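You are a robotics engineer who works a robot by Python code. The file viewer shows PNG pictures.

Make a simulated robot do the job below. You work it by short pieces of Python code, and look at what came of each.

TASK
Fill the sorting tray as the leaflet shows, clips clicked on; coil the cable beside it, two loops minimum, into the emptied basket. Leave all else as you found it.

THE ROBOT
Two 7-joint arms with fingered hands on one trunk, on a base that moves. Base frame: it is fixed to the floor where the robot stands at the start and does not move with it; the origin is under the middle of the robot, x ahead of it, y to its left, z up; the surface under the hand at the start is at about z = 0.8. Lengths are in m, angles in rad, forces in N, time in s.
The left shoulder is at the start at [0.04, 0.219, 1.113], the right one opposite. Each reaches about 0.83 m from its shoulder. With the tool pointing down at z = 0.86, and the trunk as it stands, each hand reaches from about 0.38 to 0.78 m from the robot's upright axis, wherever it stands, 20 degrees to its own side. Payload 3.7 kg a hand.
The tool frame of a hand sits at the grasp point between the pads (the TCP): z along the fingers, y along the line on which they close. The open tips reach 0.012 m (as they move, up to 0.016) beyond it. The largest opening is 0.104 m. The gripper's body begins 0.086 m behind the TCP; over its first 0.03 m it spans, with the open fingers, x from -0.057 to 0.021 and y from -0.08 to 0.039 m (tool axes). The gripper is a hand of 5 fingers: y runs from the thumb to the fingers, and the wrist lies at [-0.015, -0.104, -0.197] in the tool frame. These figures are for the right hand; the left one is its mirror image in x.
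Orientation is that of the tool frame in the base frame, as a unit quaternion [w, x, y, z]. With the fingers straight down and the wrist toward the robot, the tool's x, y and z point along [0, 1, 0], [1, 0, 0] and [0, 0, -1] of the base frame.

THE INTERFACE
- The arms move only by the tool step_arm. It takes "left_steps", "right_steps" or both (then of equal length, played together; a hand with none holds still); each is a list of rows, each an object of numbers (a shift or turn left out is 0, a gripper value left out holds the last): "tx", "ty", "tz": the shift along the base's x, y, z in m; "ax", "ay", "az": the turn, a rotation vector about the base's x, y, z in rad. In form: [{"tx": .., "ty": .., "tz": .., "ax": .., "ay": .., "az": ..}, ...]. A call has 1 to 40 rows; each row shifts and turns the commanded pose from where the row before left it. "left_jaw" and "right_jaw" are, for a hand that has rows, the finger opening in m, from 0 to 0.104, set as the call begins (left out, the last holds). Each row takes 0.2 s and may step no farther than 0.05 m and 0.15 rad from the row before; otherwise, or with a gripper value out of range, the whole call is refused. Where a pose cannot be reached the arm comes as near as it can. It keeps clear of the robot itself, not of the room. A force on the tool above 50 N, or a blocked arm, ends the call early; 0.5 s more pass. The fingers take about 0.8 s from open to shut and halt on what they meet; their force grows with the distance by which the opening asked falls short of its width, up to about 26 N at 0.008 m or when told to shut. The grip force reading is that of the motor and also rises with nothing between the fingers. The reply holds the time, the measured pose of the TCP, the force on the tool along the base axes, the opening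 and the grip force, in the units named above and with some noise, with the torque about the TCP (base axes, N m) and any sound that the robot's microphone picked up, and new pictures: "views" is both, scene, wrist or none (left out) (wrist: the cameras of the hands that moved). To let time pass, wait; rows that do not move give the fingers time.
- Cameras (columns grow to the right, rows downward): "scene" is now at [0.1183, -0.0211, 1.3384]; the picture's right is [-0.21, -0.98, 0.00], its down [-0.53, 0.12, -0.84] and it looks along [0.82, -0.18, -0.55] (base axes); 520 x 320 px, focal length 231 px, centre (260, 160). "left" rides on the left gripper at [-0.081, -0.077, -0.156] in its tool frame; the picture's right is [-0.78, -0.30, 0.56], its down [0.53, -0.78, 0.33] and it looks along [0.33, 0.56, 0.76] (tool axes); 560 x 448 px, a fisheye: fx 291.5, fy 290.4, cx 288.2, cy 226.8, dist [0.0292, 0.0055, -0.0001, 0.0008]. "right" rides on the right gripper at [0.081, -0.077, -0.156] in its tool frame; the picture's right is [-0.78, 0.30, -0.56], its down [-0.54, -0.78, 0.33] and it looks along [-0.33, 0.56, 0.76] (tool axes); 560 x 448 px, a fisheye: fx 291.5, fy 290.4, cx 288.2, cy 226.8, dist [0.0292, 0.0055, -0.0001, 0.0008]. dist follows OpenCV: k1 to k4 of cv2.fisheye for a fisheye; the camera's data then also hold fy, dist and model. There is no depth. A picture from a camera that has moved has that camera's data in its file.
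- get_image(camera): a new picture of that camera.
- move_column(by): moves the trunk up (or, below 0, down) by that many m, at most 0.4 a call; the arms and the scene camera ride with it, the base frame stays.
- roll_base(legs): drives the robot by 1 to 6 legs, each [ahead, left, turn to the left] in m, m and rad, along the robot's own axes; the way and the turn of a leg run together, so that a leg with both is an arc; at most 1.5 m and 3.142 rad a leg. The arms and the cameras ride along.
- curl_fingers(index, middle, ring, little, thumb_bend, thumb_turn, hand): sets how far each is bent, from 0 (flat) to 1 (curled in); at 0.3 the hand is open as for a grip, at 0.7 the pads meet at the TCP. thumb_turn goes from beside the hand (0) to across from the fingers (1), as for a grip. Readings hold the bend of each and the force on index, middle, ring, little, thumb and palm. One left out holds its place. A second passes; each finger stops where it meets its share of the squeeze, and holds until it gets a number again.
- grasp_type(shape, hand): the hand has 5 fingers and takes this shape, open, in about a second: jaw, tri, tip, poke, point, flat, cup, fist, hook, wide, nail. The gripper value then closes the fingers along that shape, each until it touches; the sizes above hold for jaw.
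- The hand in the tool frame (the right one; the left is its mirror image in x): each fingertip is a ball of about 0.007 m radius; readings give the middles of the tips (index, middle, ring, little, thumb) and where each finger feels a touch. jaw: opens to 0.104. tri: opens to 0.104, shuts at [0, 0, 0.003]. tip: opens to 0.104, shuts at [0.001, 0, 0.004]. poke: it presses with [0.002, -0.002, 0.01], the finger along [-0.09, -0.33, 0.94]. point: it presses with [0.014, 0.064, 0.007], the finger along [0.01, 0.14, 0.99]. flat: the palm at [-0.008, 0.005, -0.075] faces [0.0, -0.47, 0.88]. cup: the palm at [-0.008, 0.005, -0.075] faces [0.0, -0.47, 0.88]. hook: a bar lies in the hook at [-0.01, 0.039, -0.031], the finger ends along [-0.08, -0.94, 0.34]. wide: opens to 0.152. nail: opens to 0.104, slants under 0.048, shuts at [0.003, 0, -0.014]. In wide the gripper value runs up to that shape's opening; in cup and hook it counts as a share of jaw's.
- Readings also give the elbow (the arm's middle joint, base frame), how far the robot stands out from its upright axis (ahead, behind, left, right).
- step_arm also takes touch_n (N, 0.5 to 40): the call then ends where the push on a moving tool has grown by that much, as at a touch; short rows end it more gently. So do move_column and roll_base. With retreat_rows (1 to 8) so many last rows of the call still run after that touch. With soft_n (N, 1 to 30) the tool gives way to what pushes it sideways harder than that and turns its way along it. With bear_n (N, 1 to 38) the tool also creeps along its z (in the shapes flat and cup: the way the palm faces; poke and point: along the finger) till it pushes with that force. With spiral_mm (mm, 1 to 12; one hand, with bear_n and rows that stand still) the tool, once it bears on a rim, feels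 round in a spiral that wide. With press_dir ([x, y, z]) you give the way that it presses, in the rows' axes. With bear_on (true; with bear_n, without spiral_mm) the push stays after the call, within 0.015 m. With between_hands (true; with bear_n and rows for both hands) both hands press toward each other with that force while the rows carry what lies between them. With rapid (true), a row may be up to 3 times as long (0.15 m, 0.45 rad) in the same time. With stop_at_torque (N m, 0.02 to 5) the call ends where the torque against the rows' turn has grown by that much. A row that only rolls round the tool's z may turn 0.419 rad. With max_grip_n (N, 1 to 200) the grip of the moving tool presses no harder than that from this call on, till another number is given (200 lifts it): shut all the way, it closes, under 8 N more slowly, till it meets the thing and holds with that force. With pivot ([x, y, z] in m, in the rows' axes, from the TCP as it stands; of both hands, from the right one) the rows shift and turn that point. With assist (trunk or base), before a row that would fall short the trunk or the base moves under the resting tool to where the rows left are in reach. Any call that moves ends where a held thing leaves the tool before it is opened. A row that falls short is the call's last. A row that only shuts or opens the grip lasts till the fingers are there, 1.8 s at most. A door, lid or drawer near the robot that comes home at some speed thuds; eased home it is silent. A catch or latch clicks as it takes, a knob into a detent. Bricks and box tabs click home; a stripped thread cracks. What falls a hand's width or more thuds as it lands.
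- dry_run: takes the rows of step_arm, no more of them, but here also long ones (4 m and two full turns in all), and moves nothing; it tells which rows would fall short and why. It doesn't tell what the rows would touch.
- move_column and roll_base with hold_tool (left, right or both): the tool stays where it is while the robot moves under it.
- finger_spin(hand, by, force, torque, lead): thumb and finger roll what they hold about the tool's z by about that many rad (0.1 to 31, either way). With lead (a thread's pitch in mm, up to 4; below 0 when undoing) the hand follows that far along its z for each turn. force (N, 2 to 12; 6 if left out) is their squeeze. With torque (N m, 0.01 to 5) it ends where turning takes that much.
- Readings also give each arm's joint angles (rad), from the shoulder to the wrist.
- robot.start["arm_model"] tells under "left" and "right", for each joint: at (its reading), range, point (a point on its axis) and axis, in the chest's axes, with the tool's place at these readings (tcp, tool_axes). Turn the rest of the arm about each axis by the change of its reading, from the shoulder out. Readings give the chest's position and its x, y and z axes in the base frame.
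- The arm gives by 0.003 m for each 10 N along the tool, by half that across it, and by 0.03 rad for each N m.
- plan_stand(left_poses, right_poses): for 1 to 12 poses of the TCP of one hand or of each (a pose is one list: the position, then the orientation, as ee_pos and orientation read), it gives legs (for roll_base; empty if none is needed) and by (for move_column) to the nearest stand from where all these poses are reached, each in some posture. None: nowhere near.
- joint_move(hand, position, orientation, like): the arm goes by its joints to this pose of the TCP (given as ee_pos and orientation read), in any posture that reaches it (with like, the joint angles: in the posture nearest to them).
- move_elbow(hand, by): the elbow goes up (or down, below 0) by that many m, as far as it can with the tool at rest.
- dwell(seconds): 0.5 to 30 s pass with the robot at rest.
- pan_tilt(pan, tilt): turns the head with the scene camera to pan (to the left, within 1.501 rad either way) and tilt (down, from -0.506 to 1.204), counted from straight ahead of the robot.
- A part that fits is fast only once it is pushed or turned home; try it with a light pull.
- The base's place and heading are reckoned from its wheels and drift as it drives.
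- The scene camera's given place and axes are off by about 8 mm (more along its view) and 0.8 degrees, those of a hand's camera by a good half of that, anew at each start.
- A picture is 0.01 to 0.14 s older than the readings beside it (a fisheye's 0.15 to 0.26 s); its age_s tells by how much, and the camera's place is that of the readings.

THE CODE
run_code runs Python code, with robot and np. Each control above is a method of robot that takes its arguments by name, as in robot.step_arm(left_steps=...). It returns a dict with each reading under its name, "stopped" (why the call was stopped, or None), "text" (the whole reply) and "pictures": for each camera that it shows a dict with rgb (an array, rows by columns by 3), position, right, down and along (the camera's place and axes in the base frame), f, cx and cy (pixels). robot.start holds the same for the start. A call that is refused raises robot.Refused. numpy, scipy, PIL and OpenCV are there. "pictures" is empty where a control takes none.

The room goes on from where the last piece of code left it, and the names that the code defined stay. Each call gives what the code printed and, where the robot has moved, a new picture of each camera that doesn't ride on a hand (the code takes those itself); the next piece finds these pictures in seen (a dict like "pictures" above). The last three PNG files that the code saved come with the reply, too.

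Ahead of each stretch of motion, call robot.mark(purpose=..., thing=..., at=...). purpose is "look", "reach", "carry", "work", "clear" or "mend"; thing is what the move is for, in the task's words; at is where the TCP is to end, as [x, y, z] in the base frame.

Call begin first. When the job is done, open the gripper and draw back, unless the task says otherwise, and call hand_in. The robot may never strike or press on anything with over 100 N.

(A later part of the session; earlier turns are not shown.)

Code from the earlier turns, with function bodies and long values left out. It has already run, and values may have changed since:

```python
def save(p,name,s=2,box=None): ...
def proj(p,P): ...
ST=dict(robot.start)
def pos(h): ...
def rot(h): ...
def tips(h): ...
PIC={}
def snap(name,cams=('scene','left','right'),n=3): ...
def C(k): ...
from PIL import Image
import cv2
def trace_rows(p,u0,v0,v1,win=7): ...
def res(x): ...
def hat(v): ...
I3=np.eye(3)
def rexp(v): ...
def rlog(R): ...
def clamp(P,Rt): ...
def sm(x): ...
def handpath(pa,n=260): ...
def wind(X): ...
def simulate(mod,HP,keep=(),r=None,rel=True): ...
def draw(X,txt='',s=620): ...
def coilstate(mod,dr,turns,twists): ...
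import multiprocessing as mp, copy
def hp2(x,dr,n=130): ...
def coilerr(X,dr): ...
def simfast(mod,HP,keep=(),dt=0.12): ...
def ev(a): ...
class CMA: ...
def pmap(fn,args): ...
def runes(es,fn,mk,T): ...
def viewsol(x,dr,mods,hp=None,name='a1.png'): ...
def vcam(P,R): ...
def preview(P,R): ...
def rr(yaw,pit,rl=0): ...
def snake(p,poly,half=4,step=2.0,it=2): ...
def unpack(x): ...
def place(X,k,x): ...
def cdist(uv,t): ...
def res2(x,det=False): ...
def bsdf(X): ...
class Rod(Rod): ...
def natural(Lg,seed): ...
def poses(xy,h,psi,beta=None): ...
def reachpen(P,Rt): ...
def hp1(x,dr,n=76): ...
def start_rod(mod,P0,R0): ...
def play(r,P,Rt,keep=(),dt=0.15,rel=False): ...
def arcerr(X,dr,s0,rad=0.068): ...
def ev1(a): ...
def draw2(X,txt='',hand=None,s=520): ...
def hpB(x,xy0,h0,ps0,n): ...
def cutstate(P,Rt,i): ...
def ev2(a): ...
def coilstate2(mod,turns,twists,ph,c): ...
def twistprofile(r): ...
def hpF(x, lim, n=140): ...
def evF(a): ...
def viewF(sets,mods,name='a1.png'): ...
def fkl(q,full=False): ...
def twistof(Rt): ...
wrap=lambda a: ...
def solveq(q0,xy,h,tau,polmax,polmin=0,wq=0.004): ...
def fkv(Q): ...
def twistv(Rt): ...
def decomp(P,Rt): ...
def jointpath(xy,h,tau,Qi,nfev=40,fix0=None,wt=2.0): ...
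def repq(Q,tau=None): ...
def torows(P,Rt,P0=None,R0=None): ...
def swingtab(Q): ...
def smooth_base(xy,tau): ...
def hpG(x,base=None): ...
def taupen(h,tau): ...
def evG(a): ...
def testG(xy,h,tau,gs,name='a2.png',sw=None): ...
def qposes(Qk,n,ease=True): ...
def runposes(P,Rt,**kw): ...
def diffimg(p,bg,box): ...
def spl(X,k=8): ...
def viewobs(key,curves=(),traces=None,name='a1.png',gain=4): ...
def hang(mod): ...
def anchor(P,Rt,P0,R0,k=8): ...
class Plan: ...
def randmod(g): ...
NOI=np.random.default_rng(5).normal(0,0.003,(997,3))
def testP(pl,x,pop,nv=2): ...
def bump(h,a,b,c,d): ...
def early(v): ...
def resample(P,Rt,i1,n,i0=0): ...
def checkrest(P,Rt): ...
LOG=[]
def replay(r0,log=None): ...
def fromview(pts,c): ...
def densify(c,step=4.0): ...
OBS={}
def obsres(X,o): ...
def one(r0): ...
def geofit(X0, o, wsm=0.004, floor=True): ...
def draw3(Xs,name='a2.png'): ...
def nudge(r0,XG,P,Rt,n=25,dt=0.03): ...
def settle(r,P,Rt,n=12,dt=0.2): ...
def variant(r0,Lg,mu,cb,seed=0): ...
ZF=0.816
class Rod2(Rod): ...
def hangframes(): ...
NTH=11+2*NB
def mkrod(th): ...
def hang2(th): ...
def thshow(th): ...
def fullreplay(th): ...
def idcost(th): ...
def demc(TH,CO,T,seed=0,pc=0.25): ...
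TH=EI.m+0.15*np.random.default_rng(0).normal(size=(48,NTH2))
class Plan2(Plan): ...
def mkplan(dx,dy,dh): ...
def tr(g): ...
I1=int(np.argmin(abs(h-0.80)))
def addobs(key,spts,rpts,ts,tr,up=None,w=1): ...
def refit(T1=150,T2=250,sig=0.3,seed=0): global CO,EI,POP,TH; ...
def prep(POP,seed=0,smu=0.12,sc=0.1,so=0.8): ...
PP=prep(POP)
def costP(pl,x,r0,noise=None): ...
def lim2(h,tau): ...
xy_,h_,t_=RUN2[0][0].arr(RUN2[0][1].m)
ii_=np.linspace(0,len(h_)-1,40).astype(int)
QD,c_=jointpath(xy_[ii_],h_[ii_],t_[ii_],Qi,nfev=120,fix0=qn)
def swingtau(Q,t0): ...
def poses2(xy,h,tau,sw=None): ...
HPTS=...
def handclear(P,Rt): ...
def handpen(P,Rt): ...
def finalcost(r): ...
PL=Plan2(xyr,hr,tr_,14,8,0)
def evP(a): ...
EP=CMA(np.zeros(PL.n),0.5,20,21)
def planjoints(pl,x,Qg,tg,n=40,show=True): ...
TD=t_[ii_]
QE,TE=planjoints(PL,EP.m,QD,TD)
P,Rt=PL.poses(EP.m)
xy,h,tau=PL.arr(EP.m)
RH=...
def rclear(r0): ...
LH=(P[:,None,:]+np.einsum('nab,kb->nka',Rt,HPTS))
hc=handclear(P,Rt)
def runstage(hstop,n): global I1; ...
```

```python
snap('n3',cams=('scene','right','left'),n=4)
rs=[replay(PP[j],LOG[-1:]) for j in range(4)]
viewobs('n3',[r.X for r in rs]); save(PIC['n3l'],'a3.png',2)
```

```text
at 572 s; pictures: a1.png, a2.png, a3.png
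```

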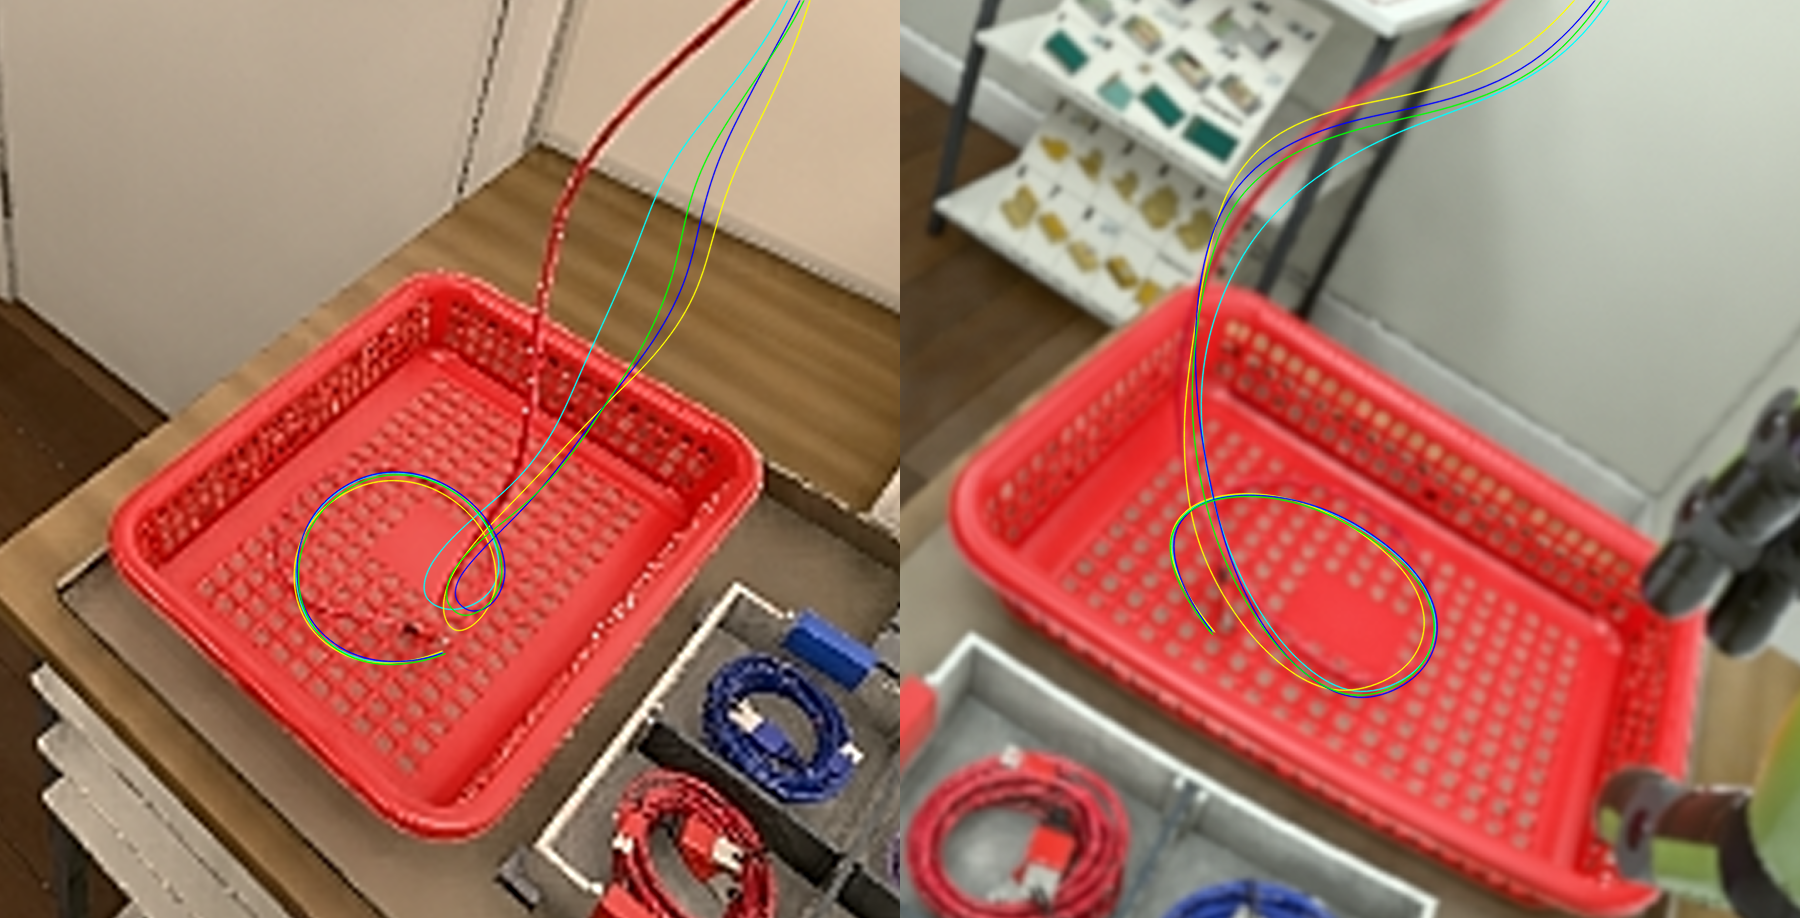

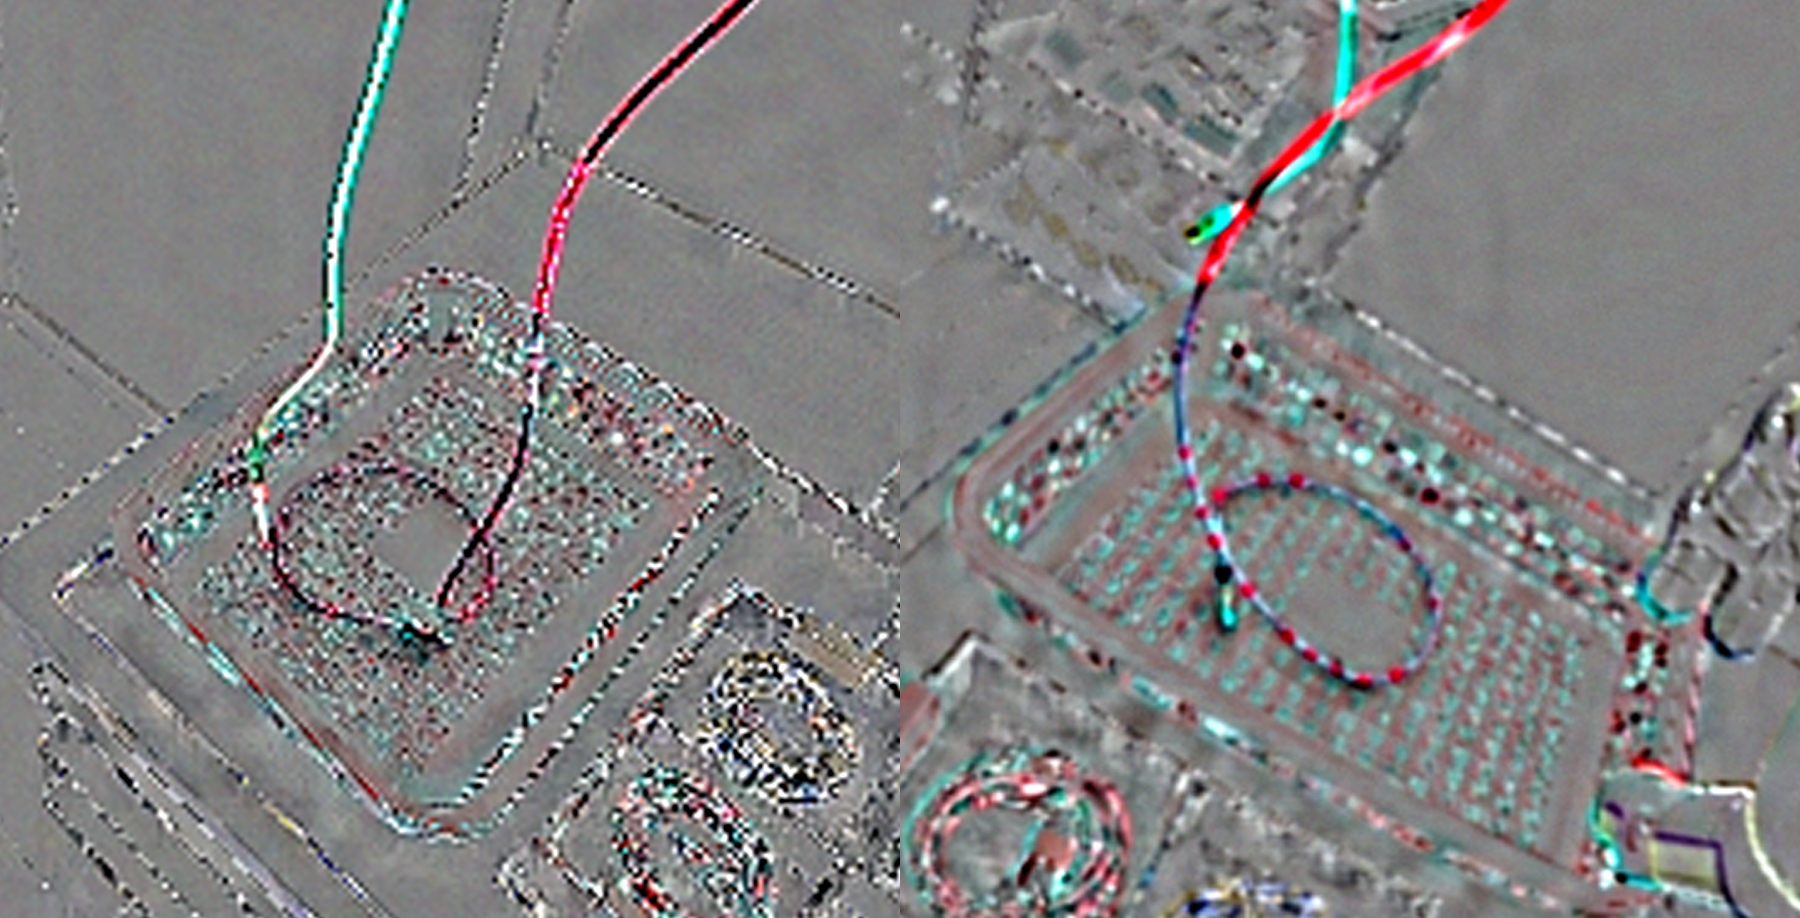

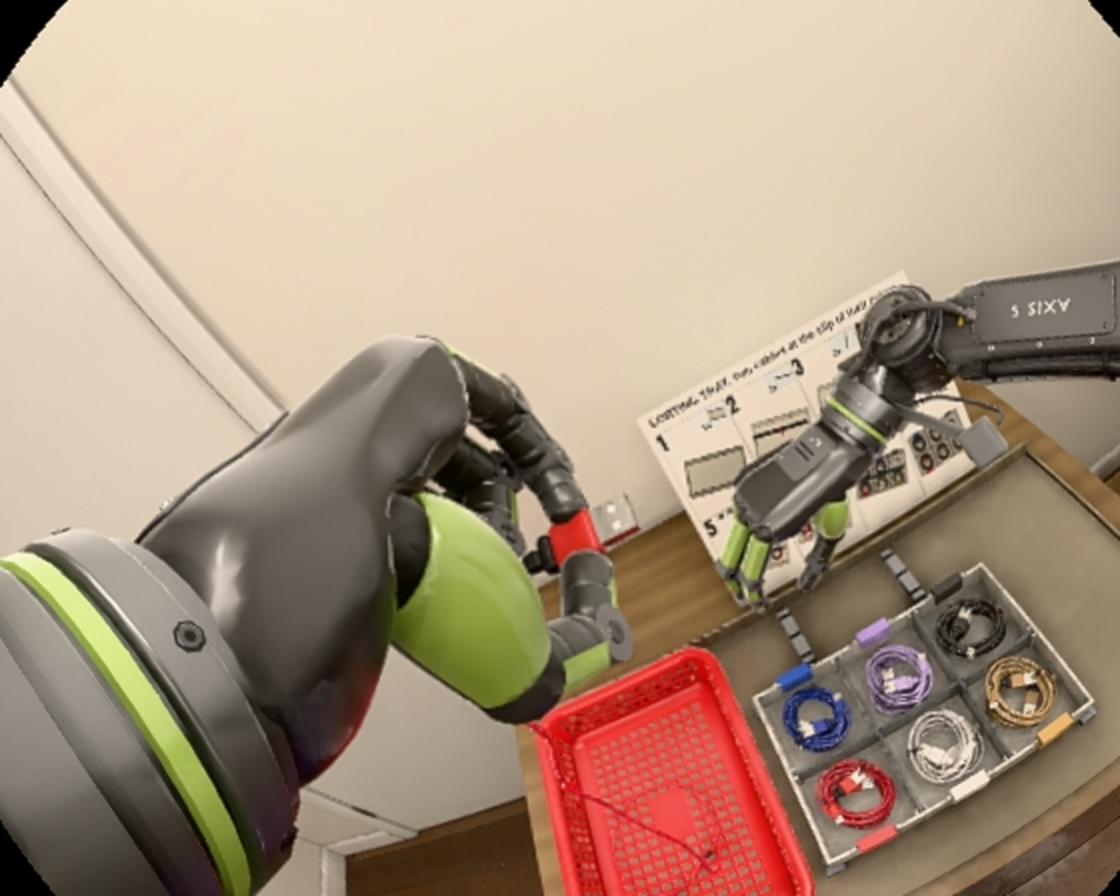

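```python
upS=snake(PIC['n3s'],[(468,34.5),(455,35),(440,40),(427,51),(416,67),(407,86),(397,102),(390,110)],half=4,step=4)
upR=trace_rows(PIC['n3r'],int(55+(1500-900)/3.4)+28,0,70,win=14) if False else None
im=cv2.resize(PIC['n3s']['rgb'][0:160,340:520],None,fx=5,fy=5,interpolation=cv2.INTER_CUBIC)
for u in upS: cv2.circle(im,(int((u[0]-340+0.5)*5),int((u[1]+0.5)*5)),2,(0,0,255),-1)
for X in [r.X for r in rs[:2]]:
    uv=np.asarray(proj(C('n3s'),spl(X))); cv2.polylines(im,[((uv-[340,0]+0.5)*5).astype(np.int32)],False,(0,200,255),1,cv2.LINE_AA)
im2=cv2.resize(PIC['n3r']['rgb'][0:160,160:340],None,fx=5,fy=5,interpolation=cv2.INTER_CUBIC)
Image.fromarray(np.hstack([im,im2])).save('a1.png')
```

```text
at 572 s; pictures: a1.png
```

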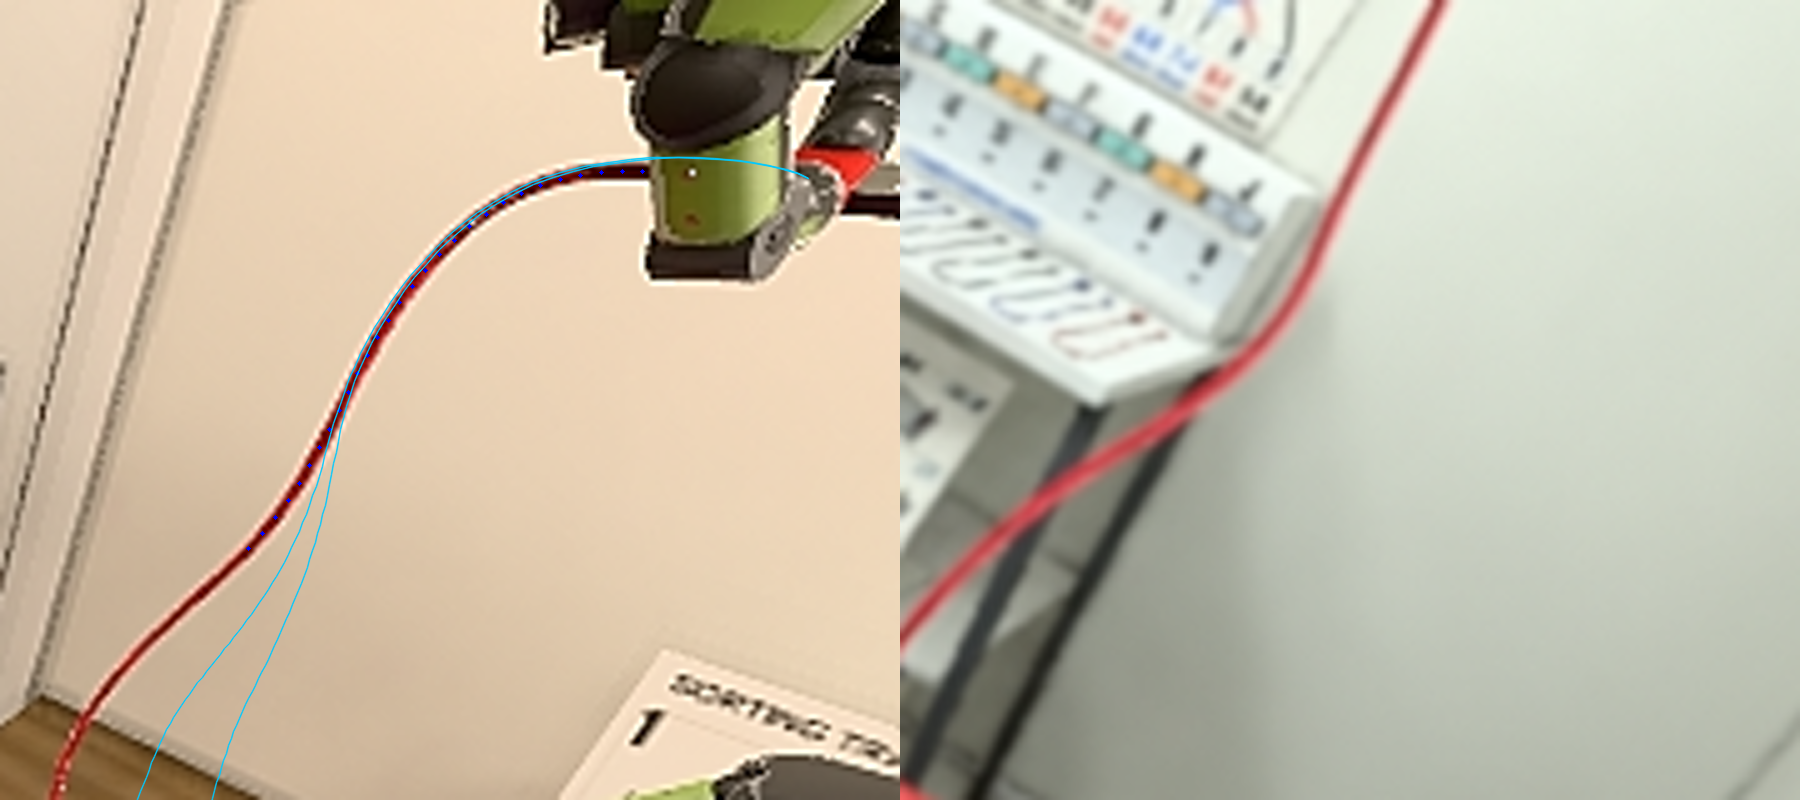

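```python
_step2=Rod2.step
def _stepw(s,P,Rc,dt=0.05,it=7): return _step2(s,P,Rc@s.Rp,dt,it)
Rod2.step=_stepw; Rod2.Rp=I3
upR=densify((np.array([(1436,3),(1390,105),(1345,200),(1305,285),(1260,350),(1215,388)],float)-[900,0])/5+[160,0]-0.4)
o3=addobs('n3',[[(748,3),(690,52),(630,105),(585,160),(557,225),(542,300),(535,375),(526,440),(505,500),(470,555),(443,598),(447,620),(475,610),(492,580),(480,530),(445,490),(395,468),(345,470),(300,495),(277,535),(282,580),(310,606),(355,620),(405,628)]],
 [[(1498,4),(1440,47),(1380,82),(1320,128),(1262,188),(1215,262),(1190,325),(1180,390),(1186,453),(1201,513),(1217,545),(1248,591),(1289,636),(1335,666),(1364,679),(1396,675),(1425,645),(1436,605),(1425,565),(1390,522),(1345,495),(1297,481),(1261,479),(1222,494)],[(1212,520),(1220,555),(1225,595)]],(446,641),(1229,630),up=upS,w=1.5)
o3['r']=np.vstack([upR,o3['r']])
NTH2=NTH+4; TH=np.c_[TH,np.random.default_rng(1).normal(0,0.4,(len(TH),2))+[-1,0]]
def fullreplay(th):
    r=hang2(th[:NTH]); out={0:r.X}
    for j,L in enumerate(LOG):
        if j==0:
            u=np.arange(len(L[0])); b=sm(u/12)*sm((30-u)/10); L=(L[0]+np.outer(b,np.r_[0.01*th[NTH:NTH+2],0]),)+tuple(L[1:])
        if j==2: r.Rp=rexp(np.radians([0,7*th[NTH+2],4*th[NTH+3]]))
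        r=replay(r,[L]); out[j+1]=r.X
    return r,out
def replay(r0,log=None):
    r=copy.copy(r0)
    for P_,R_,Pe,Re in (LOG if log is None else log):
        w=np.linspace(0,1,len(P_)); P_=P_+np.outer(w,Pe-P_[-1]); R_=rexp(np.outer(w,rlog(Re@R_[-1].T)))@R_
        k=np.unique(np.linspace(0,len(P_)-1,int(len(P_)*0.7)).round().astype(int))
        play(r,P_[k],R_[k],dt=0.28); play(r,np.tile(Pe,(2,1)),np.tile(Re,(2,1,1)),dt=0.4)
    return r
OBS['n0']['w']=0.5; OBS['n1']['w']=0.7
CO=np.array(pmap(idcost,list(TH))); EI=CMA(TH[np.argmin(CO)],0.4,24,5); runes(EI,idcost,lambda x,g:x,540); thshow(EI.m[:NTH]); print(EI.m[NTH:].round(2))
r,out=fullreplay(EI.m); print({k:np.sqrt((obsres(out[o_['nlog']],o_)**2).mean()).round(4) for k,o_ in OBS.items()}); XG3=geofit(r.X,o3); viewobs('n3',[r.X,XG3],o3); draw3([XG3,r.X])
```

```text
(array([0.67945278, 0.09287065, 0.8147125 ]), [array([-0. , -0.3]), array([-0.4,  0.2])])
541 274 0.0 [[52872, 52886], [52868, 52890], [52869, 52919], [52868, 52929], [52868, 52883], [52869, 52890], [52869, 52882], [52870, 52920], [52867, 52883], [52865, 52887], [52868, 52908], [52867, 52875]]
Lg 0.101 mu 0.42 cb 1.16 tip 0.079 roll 0.0006 rollp 0.0092 fj/B 0.10 zf -0.0000 [-0.3 -0.6  0.3] 2.1
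[ 0.69  2.51  0.68 -1.99]
{'n1': np.float64(0.0041), 'n0': np.float64(0.0052), 'n2': np.float64(0.0017), 'n3': np.float64(0.0022)}
geofit rms 0.0009993147203453793
at 572 s; pictures: a1.png, a2.png
```

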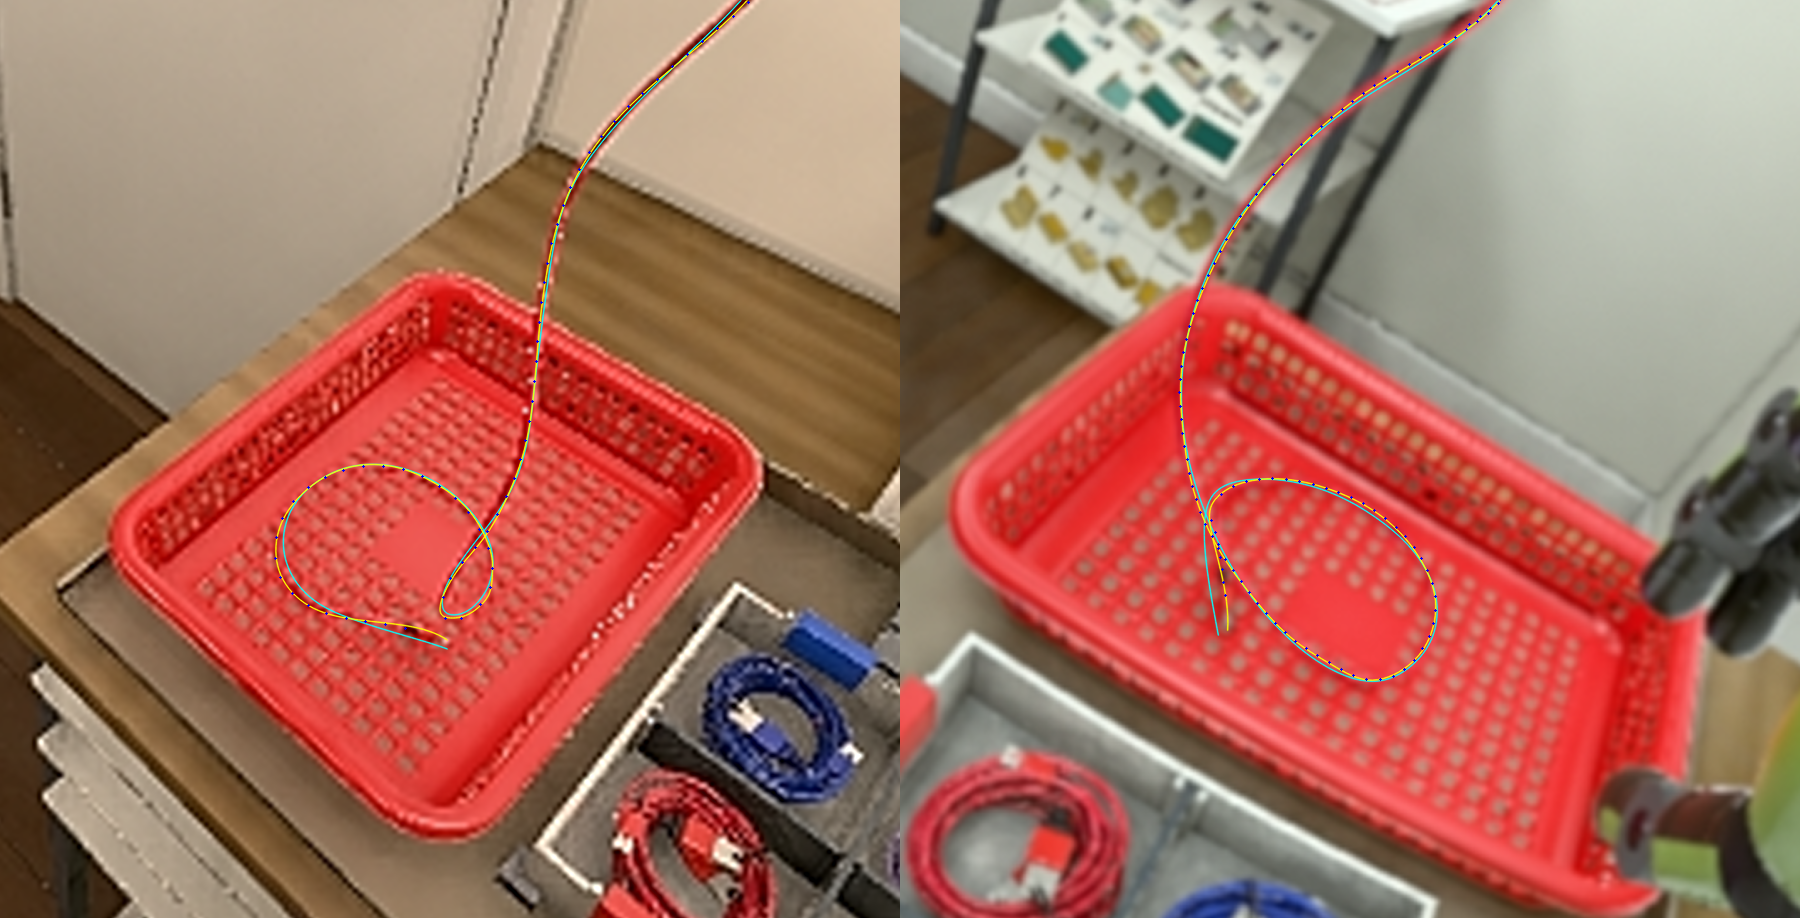

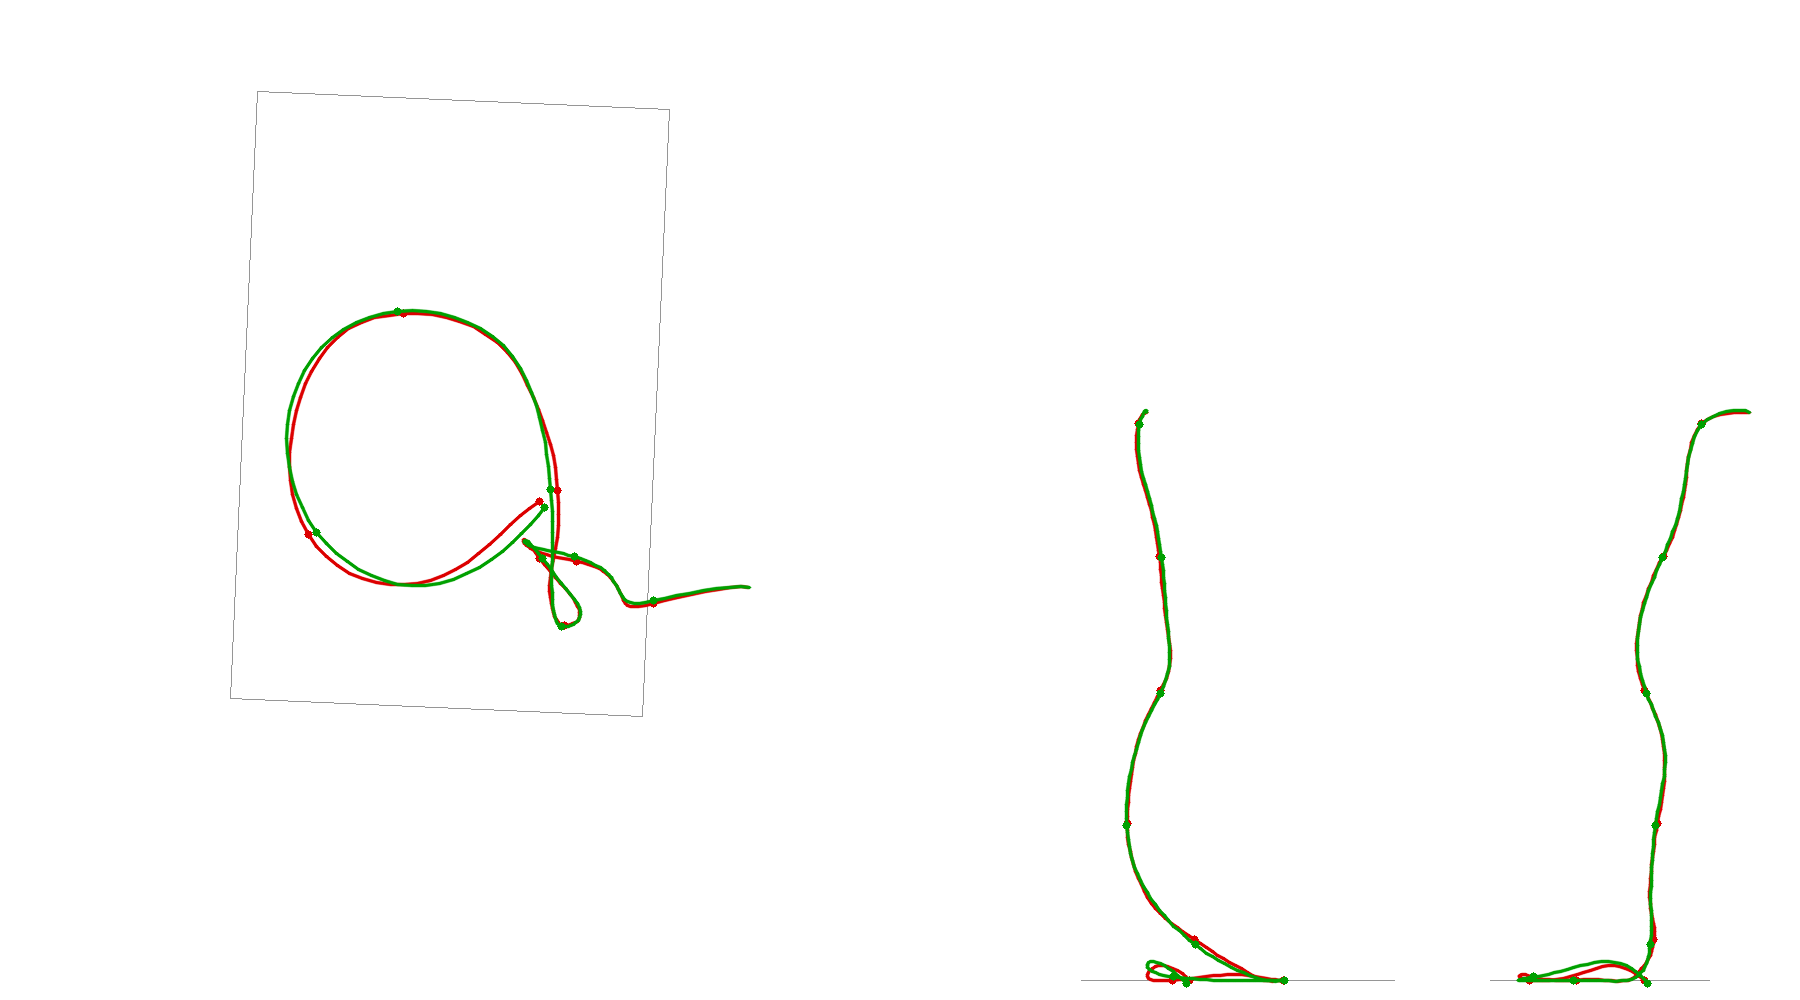

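```python
TH=EI.m+0.14*np.random.default_rng(2).normal(size=(48,NTH2)); CO=np.array(pmap(idcost,list(TH))); demc(TH,CO,480,2)
outs=[fullreplay(th) for th in TH]; POP=[o_[0] for o_ in outs]
for k,o_ in OBS.items(): print(k,np.percentile([np.sqrt((obsres(x[1][o_['nlog']],o_)**2).mean())*1000 for x in outs],[5,50,95]).round(1))
PP=prep(POP,3,so=0.6)
SW=swingtau(QE,111); xyo,ho,to=xy[I1:].copy(),h[I1:].copy(),tau[I1:].copy()
PL=Plan2(xyo,ho,to,11,7,0); testP(PL,np.zeros(PL.n),PP)
```

```text
acc 0.4 gens 127 cost [58.6 62.5 67.9]
mean [ 0.1 -1.7  0.6  1.1  0.1  1.4 -1.1 -0.  -0.4 -0.6  0.3] sd [0.1 0.3 0.1 0.2 0.5 0.2 0.3 0.3 0.3 0.2 0.2] 0.28
n1 [3.2 4.5 5.4]
n0 [4.5 5.4 6.1]
n2 [1.7 2.  3. ]
n3 [2.1 2.7 3.2]
[(np.float64(0.57), [0.642, 0.047], 13), (np.float64(0.54), [0.676, 0.055], 0), (np.float64(0.51), [0.671, 0.08], -18), (np.float64(0.47), [0.669, 0.106], -49), (np.float64(0.44), [0.674, 0.111], -81), (np.float64(0.41), [0.688, 0.116], -129), (np.float64(0.38), [0.727, 0.106], -171), (np.float64(0.34), [0.781, 0.068], -226), (np.float64(0.31), [0.784, 0.032], -267), (np.float64(0.28), [0.716, 0.004], -308), (np.float64(0.25), [0.641, 0.007], -326), (np.float64(0.21), [0.588, 0.027], -332), (np.float64(0.18), [0.581, 0.047], -332), (np.float64(0.15), [0.585, 0.079], -338), (np.float64(0.12), [0.593, 0.109], -351), (np.float64(0.09), [0.613, 0.136], -371), (np.float64(0.06), [0.636, 0.14], -387), (np.float64(0.04), [0.658, 0.127], -406), (np.float64(0.03), [0.666, 0.109], -416), (np.float64(0.02), [0.675, 0.109], -424)] hand 0.0136
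ok 0.7083333333333334 0.75 [2.47890786 2.1995311 ]
at 572 s; pictures: a1.png
```

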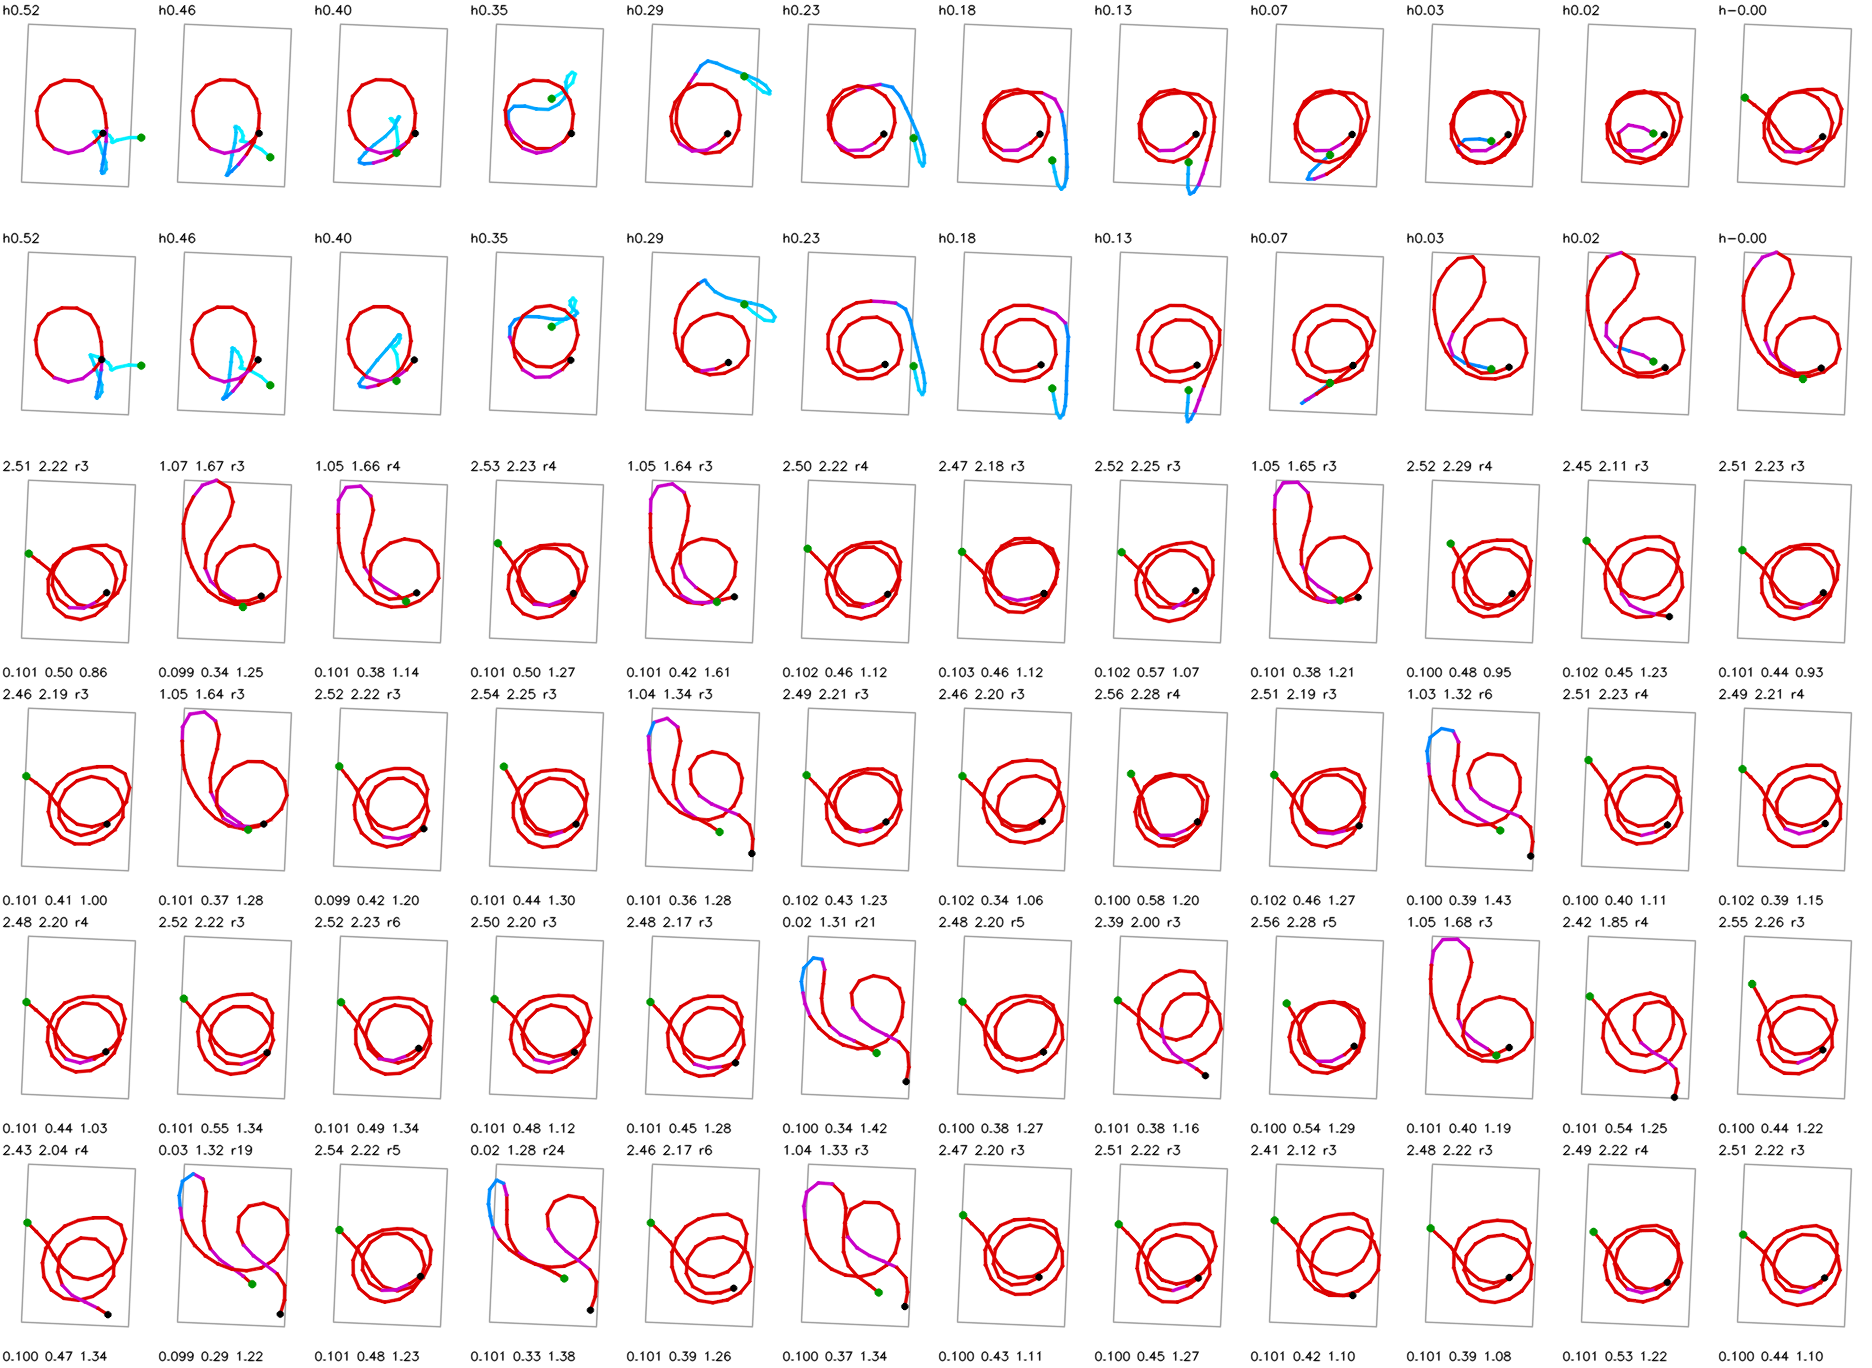

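```python
def handpen(P,Rt):
    k=P[:,2]<ZF+0.2
    if not k.any(): return 0
    Q=(P[k,None,:]+np.einsum('nab,kb->nka',Rt[k],HPTS)).reshape(-1,3); u,h,e=bsdf(Q)
    return np.maximum(np.maximum(0.022-np.maximum(-e.max(1),h-0.056),0.007-h),0).max()*2
ho2=ho+0.008*sm((0.15-ho)/0.1)
PL=Plan2(xyo,ho2,to,11,7,4); PL.Bh=PL.Bx[:,-4:]*[1,1,1,0.3]
def evP(a): return np.mean([min(costP(PL,a[0],PP[(g*7)%len(PP)],NOI[g%997]),0.15) for g in a[1]])
EP=CMA(np.zeros(PL.n),0.55,20,22); runes(EP,evP,lambda x,g:(x,(3*g,3*g+1,3*g+2)),570)
```

```text
575 94 0.08 [[40, 60], [60, 66], [32, 34], [67, 69], [73, 75], [31, 33], [28, 30], [50, 63], [33, 34], [69, 69], [29, 30], [34, 35]]
at 572 s; pictures: none, as the robot has not moved
```

```python
runes(EP,evP,lambda x,g:(x,(3*g,3*g+1,3*g+2)),500); testP(PL,EP.m,prep(POP,4,so=0.6))
```

```text
505 180 0.02 [[29, 30], [40, 43], [32, 32], [69, 70], [30, 30], [33, 35], [34, 37], [63, 63], [26, 27], [66, 66], [38, 40], [60, 61]]
[(np.float64(0.57), [0.642, 0.047], 13), (np.float64(0.54), [0.664, 0.06], -7), (np.float64(0.51), [0.654, 0.088], -32), (np.float64(0.47), [0.657, 0.119], -66), (np.float64(0.44), [0.67, 0.134], -96), (np.float64(0.41), [0.683, 0.15], -139), (np.float64(0.38), [0.709, 0.134], -177), (np.float64(0.34), [0.743, 0.083], -229), (np.float64(0.31), [0.746, 0.052], -267), (np.float64(0.28), [0.701, 0.027], -300), (np.float64(0.25), [0.655, 0.017], -312), (np.float64(0.21), [0.62, 0.034], -318), (np.float64(0.18), [0.61, 0.058], -327), (np.float64(0.15), [0.612, 0.078], -344), (np.float64(0.14), [0.615, 0.091], -356), (np.float64(0.11), [0.622, 0.106], -360), (np.float64(0.08), [0.637, 0.114], -361), (np.float64(0.06), [0.66, 0.12], -371), (np.float64(0.05), [0.67, 0.113], -384), (np.float64(0.03), [0.679, 0.121], -401)] hand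 0.0
ok 0.8541666666666666 0.8958333333333334 [2.48571978 2.23119822]
at 572 s; pictures: a1.png
```

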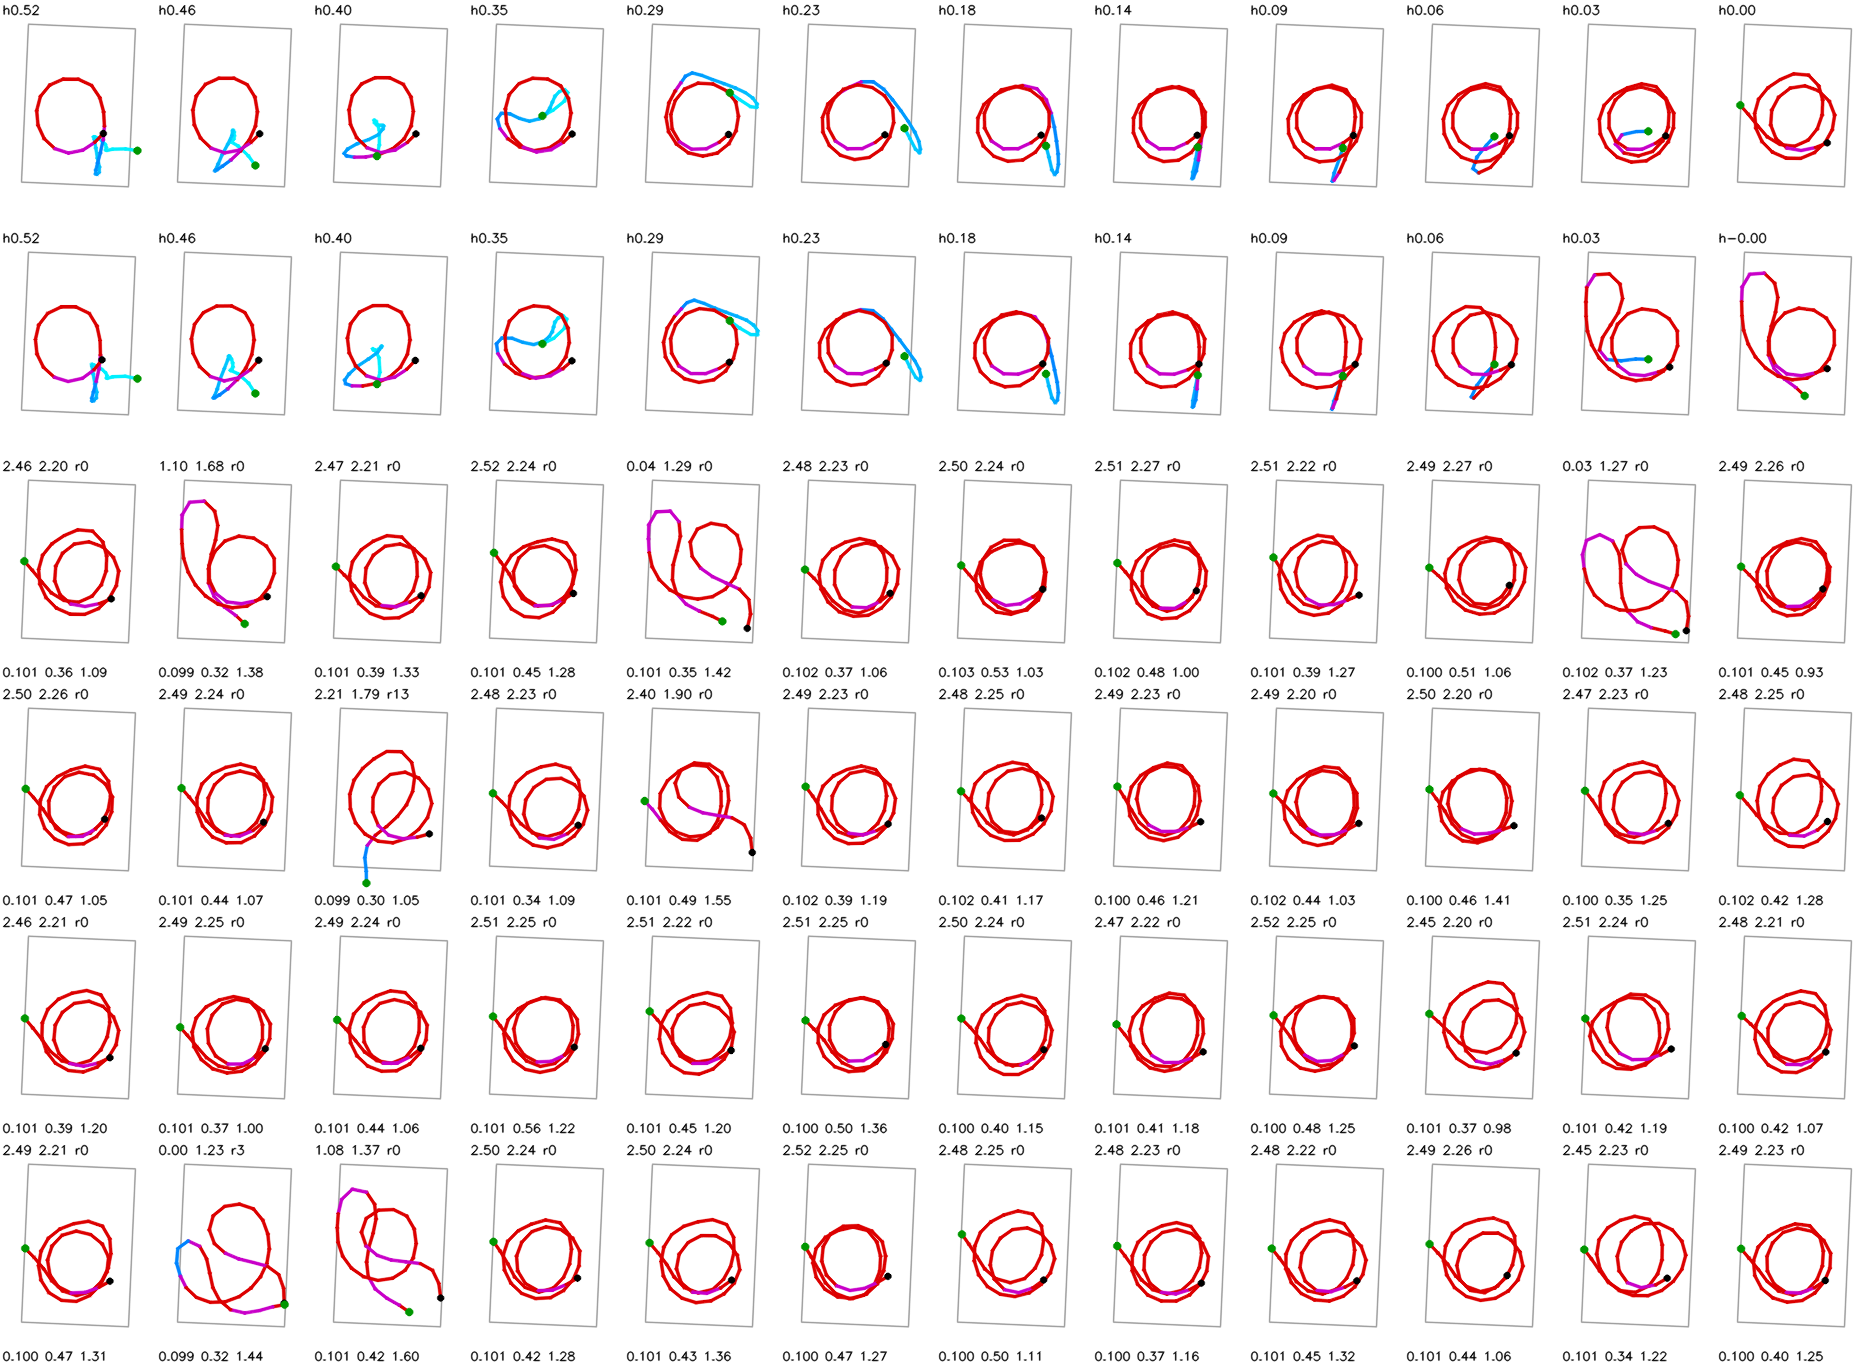

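```python
P,Rt=PL.poses(EP.m); xy,h,tau=PL.arr(EP.m); ck=checkrest(P,Rt); print(ck)
if ck.startswith('every'): runstage(0.39,34)
```

```text
every row is in reach

25 every row is in reach
left fingertips at the last pose, as n 0.014 0.108
stopped None err [ 0.2 -0.3 -0.6] [ 0.2  0.2 -0.2] q [2.089, 0.661, -1.745, 1.634, 1.791, -1.782, -0.99] gap 0.0101 F [-0.2, -0.4, 0.5] chest [0.1945, -0.0863, 1.2308] 579.6
at 580 s; pictures: scene
```

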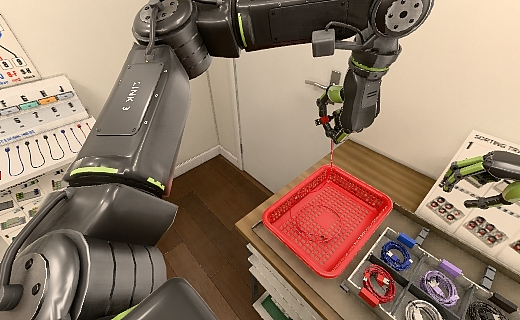

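```python
snap('n4',cams=('scene','right','left'),n=4)
rs=[replay(PP[j],LOG[-1:]) for j in range(4)]
viewobs('n4',[r.X for r in rs]); save(PIC['n4l'],'a3.png',2)
```

```text
at 580 s; pictures: a1.png, a2.png, a3.png
```

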